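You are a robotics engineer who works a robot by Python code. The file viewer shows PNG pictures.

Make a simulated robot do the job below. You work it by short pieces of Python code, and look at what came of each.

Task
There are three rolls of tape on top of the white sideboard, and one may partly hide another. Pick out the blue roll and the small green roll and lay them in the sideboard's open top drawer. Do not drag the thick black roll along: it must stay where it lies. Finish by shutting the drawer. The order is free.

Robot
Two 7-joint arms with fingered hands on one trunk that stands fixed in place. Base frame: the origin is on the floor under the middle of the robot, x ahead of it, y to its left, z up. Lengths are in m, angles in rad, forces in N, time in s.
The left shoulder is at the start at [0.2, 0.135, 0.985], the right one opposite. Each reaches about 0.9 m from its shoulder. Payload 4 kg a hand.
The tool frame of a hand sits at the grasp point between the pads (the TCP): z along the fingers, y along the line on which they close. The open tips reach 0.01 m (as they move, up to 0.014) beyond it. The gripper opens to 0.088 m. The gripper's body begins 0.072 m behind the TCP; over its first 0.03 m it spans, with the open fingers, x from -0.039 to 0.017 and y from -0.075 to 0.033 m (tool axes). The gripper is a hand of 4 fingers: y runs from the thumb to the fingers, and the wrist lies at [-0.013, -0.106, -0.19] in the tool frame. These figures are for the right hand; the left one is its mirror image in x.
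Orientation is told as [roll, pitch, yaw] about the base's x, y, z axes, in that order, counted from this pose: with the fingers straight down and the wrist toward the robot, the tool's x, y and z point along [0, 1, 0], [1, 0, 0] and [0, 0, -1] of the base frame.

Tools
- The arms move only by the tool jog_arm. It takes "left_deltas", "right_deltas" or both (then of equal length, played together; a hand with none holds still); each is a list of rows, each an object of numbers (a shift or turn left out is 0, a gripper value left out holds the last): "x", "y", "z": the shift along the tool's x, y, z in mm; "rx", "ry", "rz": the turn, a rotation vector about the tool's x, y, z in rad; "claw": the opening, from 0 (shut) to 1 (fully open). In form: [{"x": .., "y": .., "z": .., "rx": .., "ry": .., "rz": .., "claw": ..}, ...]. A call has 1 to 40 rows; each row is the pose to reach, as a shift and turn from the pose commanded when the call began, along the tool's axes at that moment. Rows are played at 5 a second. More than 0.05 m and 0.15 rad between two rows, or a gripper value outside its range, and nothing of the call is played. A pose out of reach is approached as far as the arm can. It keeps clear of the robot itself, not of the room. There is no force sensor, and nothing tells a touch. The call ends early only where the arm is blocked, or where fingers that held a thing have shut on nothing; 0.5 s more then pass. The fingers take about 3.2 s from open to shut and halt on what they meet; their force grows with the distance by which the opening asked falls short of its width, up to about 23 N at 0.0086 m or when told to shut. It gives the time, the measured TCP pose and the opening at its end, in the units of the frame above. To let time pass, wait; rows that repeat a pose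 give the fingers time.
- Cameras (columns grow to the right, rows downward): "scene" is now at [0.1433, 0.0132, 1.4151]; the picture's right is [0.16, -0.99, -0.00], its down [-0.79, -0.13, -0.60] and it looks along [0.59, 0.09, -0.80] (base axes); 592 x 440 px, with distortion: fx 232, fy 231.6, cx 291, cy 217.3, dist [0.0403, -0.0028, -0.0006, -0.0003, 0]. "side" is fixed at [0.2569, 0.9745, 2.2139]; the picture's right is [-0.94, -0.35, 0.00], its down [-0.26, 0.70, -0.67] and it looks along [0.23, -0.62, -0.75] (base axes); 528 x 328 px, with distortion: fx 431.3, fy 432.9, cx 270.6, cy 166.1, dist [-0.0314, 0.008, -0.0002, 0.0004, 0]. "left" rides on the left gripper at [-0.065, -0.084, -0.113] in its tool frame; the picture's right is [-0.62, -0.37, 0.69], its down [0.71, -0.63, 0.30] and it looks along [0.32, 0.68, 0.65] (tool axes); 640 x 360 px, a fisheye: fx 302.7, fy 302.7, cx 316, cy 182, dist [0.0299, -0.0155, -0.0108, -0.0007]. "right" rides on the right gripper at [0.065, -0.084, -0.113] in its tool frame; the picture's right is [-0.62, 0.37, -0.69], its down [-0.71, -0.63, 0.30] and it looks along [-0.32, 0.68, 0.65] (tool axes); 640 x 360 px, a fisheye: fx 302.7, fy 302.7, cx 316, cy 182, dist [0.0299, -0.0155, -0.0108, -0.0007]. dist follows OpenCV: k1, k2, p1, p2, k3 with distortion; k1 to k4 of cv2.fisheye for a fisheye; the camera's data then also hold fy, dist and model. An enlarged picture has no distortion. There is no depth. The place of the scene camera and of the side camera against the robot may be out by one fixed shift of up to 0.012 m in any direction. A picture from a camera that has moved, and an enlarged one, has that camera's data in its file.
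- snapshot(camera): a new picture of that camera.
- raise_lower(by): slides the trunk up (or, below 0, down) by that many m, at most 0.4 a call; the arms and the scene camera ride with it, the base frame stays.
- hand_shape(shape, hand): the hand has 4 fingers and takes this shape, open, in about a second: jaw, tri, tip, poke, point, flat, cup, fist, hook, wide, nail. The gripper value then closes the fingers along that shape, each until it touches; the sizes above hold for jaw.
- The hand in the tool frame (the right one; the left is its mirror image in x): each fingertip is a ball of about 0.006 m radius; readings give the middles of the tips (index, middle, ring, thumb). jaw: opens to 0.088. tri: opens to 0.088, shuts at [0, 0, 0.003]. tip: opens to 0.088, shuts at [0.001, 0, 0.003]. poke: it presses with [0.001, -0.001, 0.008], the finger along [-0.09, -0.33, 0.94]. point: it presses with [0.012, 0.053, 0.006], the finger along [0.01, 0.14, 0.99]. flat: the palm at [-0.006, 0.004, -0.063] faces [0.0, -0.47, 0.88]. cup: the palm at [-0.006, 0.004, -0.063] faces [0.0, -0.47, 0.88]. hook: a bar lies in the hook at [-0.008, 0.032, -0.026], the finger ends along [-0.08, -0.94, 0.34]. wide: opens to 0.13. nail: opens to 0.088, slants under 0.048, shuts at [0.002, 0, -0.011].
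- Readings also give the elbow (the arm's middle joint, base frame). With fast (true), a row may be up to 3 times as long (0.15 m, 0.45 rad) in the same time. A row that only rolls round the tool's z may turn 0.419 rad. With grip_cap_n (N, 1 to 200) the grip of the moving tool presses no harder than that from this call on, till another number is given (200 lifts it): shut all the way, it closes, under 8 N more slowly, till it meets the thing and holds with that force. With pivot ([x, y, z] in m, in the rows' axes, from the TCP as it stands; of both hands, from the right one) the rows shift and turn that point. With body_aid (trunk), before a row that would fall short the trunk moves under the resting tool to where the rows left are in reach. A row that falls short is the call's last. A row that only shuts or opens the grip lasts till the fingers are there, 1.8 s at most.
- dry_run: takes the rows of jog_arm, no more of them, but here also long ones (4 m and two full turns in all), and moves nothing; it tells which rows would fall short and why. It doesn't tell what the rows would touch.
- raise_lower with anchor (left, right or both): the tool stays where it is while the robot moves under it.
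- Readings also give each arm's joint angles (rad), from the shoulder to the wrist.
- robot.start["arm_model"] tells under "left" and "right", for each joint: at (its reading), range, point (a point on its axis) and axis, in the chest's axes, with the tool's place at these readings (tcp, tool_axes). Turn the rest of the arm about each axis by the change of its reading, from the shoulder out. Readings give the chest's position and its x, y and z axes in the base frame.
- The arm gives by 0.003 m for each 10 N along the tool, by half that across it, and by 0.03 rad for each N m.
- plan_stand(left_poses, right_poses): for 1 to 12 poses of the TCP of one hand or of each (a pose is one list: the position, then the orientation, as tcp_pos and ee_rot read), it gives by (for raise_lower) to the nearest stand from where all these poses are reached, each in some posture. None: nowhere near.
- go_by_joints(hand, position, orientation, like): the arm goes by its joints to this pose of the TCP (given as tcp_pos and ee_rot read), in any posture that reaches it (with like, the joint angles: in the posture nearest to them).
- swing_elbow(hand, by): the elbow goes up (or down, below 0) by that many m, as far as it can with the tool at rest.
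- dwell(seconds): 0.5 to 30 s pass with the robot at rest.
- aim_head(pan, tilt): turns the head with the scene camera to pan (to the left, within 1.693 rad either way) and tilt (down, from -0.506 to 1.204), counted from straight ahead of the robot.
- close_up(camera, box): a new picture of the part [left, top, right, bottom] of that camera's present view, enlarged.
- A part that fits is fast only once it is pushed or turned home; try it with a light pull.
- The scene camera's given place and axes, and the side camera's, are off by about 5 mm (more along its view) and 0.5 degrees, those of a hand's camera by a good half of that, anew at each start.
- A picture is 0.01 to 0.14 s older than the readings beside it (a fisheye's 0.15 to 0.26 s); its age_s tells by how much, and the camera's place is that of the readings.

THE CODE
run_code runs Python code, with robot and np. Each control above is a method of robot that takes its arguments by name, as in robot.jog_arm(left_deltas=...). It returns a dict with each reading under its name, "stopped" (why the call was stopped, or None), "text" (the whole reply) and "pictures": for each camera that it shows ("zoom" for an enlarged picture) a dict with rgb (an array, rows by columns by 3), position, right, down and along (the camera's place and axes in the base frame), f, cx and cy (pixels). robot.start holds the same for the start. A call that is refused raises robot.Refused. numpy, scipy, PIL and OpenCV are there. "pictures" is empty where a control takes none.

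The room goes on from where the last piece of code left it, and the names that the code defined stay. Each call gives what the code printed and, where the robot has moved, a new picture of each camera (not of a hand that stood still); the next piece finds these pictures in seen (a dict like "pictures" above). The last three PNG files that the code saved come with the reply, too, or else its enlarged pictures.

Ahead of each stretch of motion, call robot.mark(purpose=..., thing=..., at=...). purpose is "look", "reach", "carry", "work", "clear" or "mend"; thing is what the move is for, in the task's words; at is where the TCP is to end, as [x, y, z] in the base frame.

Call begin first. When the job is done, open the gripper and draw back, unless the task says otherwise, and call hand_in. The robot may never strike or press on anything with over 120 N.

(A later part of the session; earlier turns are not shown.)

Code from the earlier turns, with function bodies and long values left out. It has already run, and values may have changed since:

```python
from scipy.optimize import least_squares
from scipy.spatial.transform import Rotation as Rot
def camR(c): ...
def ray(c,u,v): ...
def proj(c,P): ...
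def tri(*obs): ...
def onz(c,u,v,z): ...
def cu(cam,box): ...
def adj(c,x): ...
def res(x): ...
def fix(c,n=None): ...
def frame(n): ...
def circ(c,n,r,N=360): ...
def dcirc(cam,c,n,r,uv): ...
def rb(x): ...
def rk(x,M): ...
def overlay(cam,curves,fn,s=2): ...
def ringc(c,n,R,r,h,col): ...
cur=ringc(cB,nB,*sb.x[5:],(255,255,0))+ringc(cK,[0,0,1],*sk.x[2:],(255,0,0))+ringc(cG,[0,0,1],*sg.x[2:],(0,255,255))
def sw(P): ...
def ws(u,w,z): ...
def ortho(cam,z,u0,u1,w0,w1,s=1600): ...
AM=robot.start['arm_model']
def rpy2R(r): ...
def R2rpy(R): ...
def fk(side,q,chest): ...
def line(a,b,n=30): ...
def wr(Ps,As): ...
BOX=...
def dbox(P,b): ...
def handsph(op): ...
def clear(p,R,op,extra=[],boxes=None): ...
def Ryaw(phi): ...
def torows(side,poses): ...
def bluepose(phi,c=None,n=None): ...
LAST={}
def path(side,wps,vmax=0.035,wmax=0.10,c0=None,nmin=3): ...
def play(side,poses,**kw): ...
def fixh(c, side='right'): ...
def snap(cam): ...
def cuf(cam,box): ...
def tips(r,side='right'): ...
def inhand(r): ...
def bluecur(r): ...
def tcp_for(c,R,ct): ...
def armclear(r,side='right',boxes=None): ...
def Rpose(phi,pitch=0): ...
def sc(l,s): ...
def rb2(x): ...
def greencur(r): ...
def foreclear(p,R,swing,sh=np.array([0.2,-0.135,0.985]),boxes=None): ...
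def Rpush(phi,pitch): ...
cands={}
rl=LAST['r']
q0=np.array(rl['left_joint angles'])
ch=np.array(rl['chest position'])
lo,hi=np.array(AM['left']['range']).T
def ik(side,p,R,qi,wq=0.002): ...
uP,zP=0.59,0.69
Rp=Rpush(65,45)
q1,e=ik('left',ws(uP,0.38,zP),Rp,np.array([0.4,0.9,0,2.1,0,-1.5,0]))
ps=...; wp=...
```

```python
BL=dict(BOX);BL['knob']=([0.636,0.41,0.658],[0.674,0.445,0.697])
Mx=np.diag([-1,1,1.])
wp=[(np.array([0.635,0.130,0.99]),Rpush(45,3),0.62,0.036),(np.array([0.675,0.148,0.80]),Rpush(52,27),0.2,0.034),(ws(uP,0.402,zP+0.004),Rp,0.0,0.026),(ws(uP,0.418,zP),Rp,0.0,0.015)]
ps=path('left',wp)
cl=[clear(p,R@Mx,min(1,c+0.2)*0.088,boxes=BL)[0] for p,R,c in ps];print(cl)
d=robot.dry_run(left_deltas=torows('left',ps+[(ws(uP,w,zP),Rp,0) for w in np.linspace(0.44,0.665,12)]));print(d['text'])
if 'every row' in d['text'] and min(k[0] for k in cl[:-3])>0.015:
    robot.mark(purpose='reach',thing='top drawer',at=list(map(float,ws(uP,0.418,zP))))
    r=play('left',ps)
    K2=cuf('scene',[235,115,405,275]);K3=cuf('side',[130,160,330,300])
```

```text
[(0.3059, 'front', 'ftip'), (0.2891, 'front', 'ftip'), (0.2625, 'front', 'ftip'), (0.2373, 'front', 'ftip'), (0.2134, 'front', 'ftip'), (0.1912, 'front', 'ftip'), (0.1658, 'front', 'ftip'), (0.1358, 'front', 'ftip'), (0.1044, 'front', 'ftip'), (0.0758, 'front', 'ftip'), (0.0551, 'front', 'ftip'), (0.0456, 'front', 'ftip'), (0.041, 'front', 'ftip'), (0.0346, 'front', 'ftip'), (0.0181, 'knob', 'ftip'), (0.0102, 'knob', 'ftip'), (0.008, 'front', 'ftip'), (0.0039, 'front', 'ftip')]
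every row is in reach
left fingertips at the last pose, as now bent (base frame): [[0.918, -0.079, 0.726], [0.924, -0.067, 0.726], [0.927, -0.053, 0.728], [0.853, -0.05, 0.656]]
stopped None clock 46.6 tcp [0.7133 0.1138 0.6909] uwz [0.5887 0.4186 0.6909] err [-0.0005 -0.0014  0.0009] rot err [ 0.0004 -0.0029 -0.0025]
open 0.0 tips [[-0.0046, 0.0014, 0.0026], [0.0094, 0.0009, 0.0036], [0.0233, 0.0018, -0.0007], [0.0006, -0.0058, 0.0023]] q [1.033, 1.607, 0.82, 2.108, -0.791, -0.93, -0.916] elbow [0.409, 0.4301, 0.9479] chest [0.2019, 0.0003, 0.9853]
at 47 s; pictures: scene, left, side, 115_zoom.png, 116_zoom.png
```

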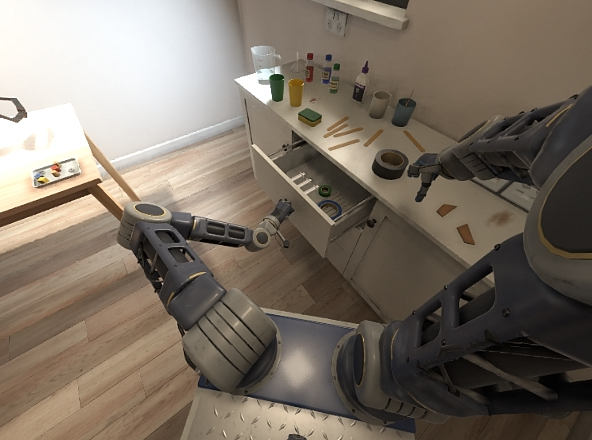

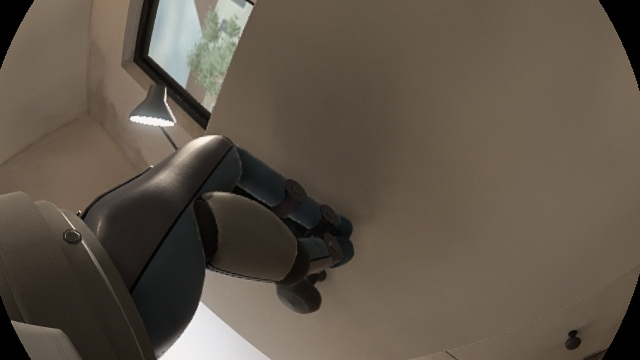

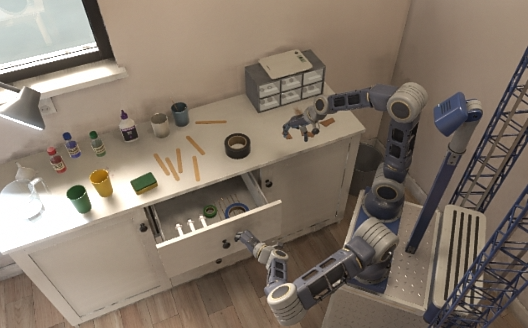

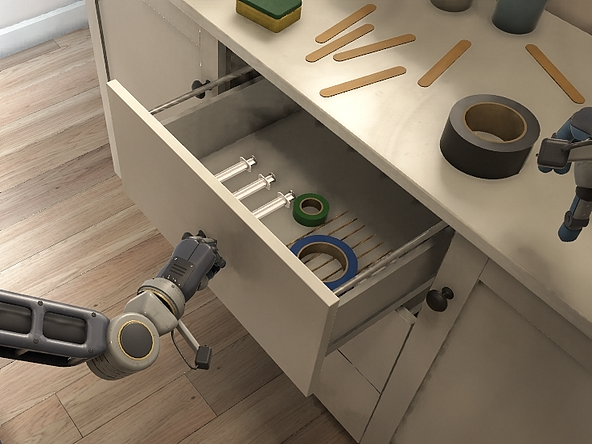

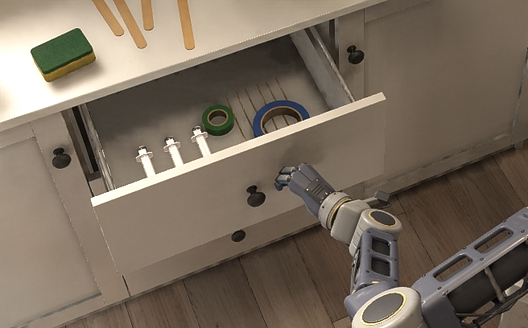

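```python
robot.mark(purpose='work',thing='top drawer',at=list(map(float,ws(uP,0.655,zP))))
steps=np.array([4,6,7,8,10,13,16,18,18,18,18,18,18,16,13,10,6,3.]);wsq=0.418+np.cumsum(steps)/steps.sum()*(0.638-0.418)
ps=[(ws(uP,w,zP),Rp,0.0) for w in wsq]
d=robot.dry_run(left_deltas=torows('left',ps));print(d['text'])
r=play('left',ps)
K2=cuf('scene',[275,120,395,250]);K3=cuf('side',[130,160,290,270]);K1=cuf('right',[130,0,290,240])
```

```text
every row is in reach
left fingertips at the last pose, as now bent (base frame): [[0.867, -0.048, 0.69], [0.872, -0.035, 0.691], [0.876, -0.022, 0.694], [0.864, -0.041, 0.687]]
stopped None clock 51.3 tcp [ 0.867  -0.0438  0.6922] uwz [0.5879 0.6387 0.6922] err [-0.001  -0.002   0.0022] rot err [ 0.0004 -0.0029 -0.0025]
open 0.0 tips [[-0.0061, -0.0003, 0.0028], [0.0094, 0.0009, 0.0036], [0.0233, 0.0018, -0.0007], [0.0023, -0.0074, 0.0018]] q [0.487, 1.688, 1.019, 1.56, -0.475, -0.834, -0.948] elbow [0.5288, 0.2761, 0.9228] chest [0.2016, -0.0004, 0.9849]
at 51 s; pictures: scene, left, side, 120_zoom.png, 121_zoom.png, 122_zoom.png
```

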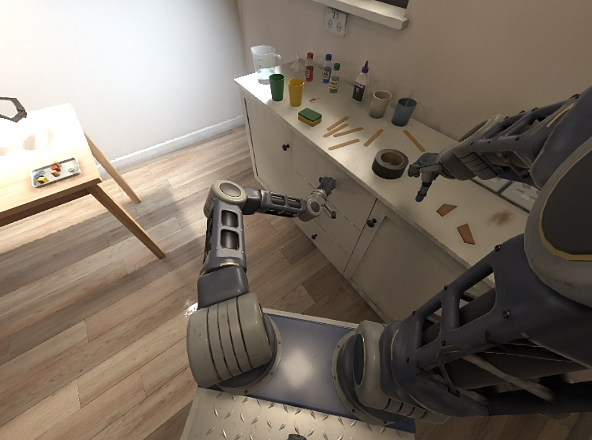

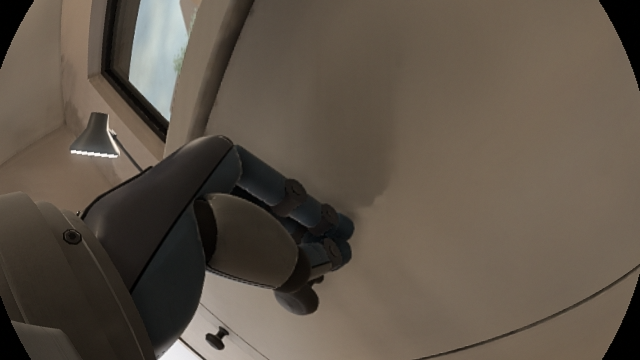

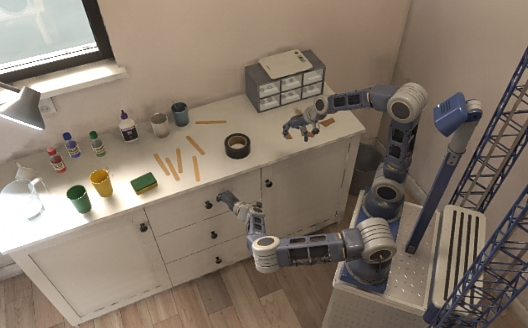

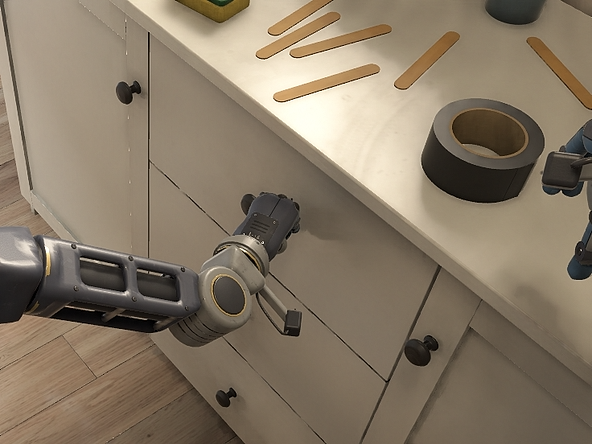

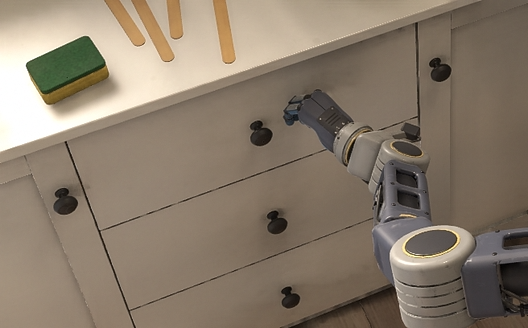

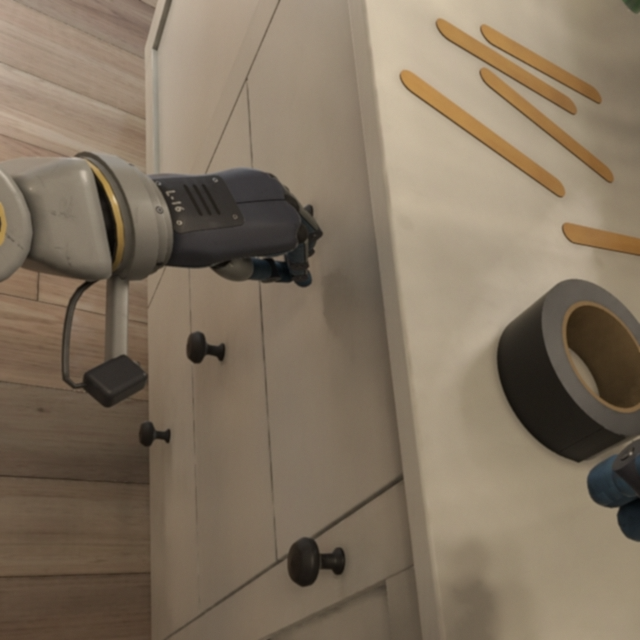

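```python
print('top knob',sw(onz(K3,261.5,136.5,0.6775)),'door knobs',sw(onz(K3,441,72,0.6798)),sw(onz(K3,66,205,0.6798)))
print('2nd knob',sw(tri((K3,277,226),(K1,197,347))[0]),'3rd',sw(tri((K3,291,300),(K1,147,434),(K2,223,399))[0]))
print('corner',sw(tri((K2,387,381),(K1,276,562))[0]))
cu('right',[140,165,230,250]);cu('side',[140,200,230,255]);
```

```text
top knob [0.6573 0.6359 0.6775] door knobs [0.3656 0.638  0.6798] [0.949  0.6333 0.6798]
2nd knob [0.6588 0.6339 0.4373] 3rd [0.6575 0.6343 0.1985]
corner [0.3922 0.6539 0.5725]
at 51 s; pictures: 124_zoom.png, 125_zoom.png
```

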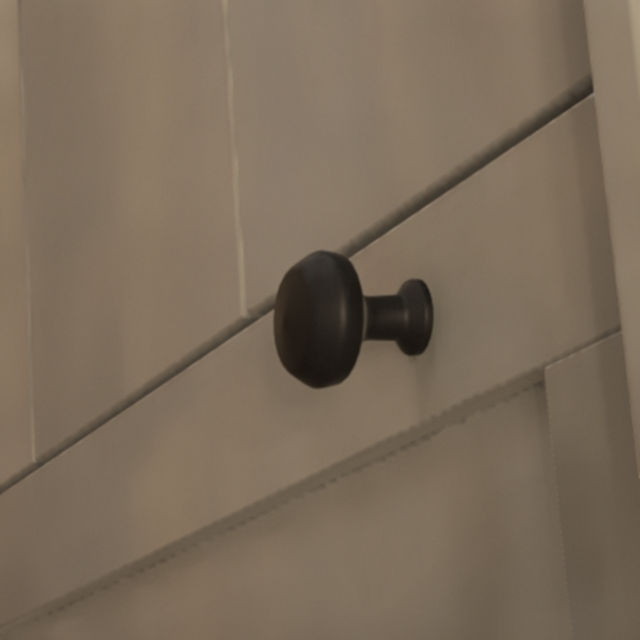

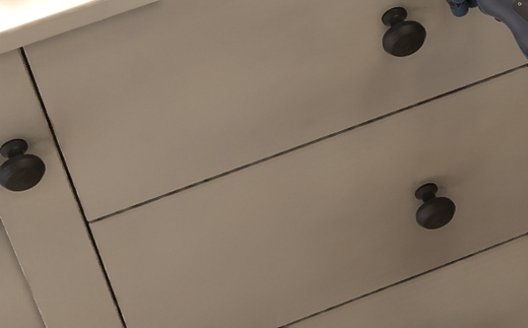

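```python
pE=ws(0.575,0.44,0.76)
robot.mark(purpose='clear',thing='top drawer',at=list(map(float,pE)))
ps=path('left',[(ws(uP-0.003,0.58,zP+0.005),Rp,0.3,0.018),(pE,Rpush(60,35),1.0,0.018)])
print(min(clear(p,R@Mx,c*0.088,boxes={'top':BOX['top'],'f':([0,0.662,0],[1.5,1,0.8]),'k':([0.638,0.628,0.658],[0.676,0.665,0.697])})[0] for p,R,c in ps))
d=robot.dry_run(left_deltas=torows('left',ps));print(d['text'])
if 'every row' in d['text']:
    r=play('left',ps)
    overlay(cuf('scene',[275,100,435,260]),cur[3:6],'o0.png',s=1.5);overlay(cuf('side',[110,100,330,280]),cur[3:6],'o1.png',s=2)
```

```text
(0.0107, 'f', 'ftip')
every row is in reach
left fingertips at the last pose, as now bent (base frame): [[0.717, 0.082, 0.76], [0.722, 0.096, 0.76], [0.725, 0.11, 0.763], [0.713, 0.091, 0.757]]
stopped None clock 54.7 tcp [0.7175 0.0869 0.7619] uwz [0.5728 0.4407 0.7619] err [-0.001  -0.0021  0.0019] rot err [-0.0035 -0.0033 -0.0019]
open 0.085 tips [[-0.005, 0.0505, 0.0024], [0.0103, 0.0496, 0.0032], [0.0234, 0.0511, -0.0003], [-0.0003, -0.0498, 0.0004]] q [0.92, 1.358, 0.972, 2.271, -0.234, -1.0, -1.052] elbow [0.4384, 0.4007, 1.0429] chest [0.2007, 0.0008, 0.9858]
at 55 s; pictures: scene, left, side, o0.png, o1.png
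```

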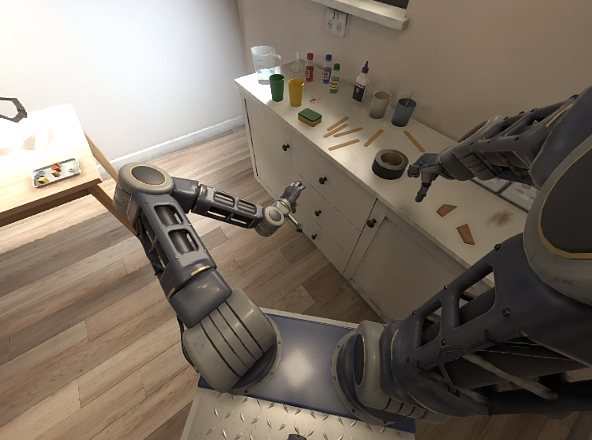

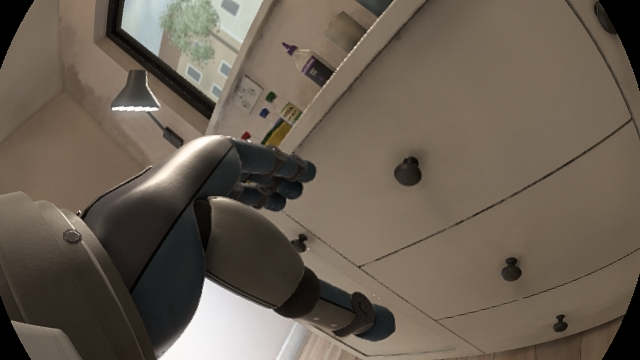

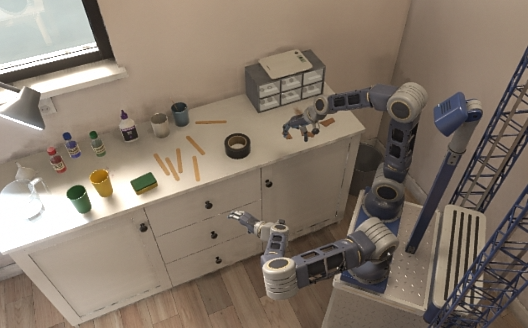

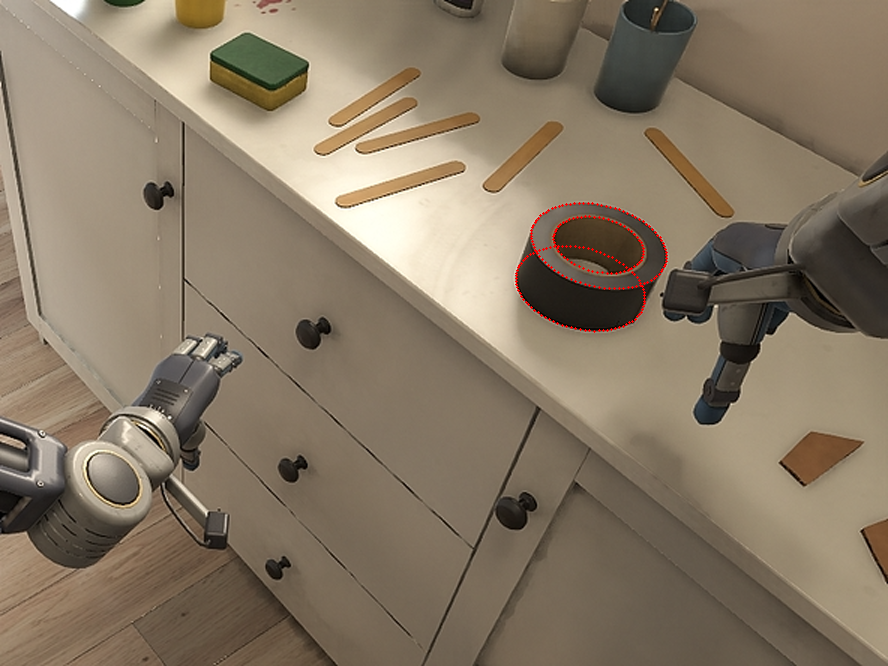

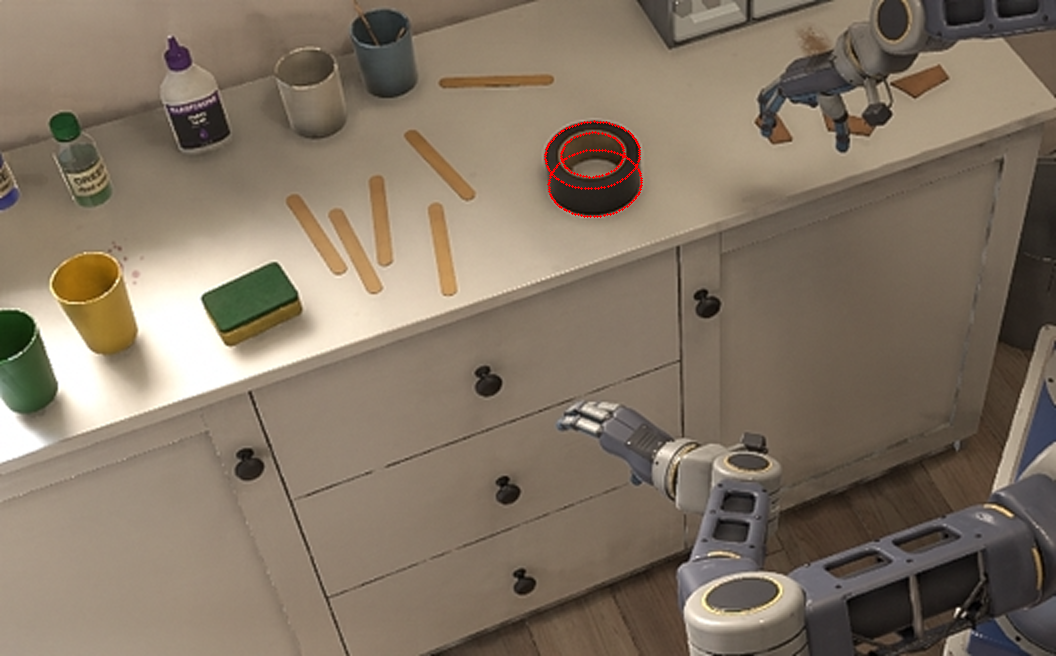

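Request:
hand_in()

```text
Handed in.
```

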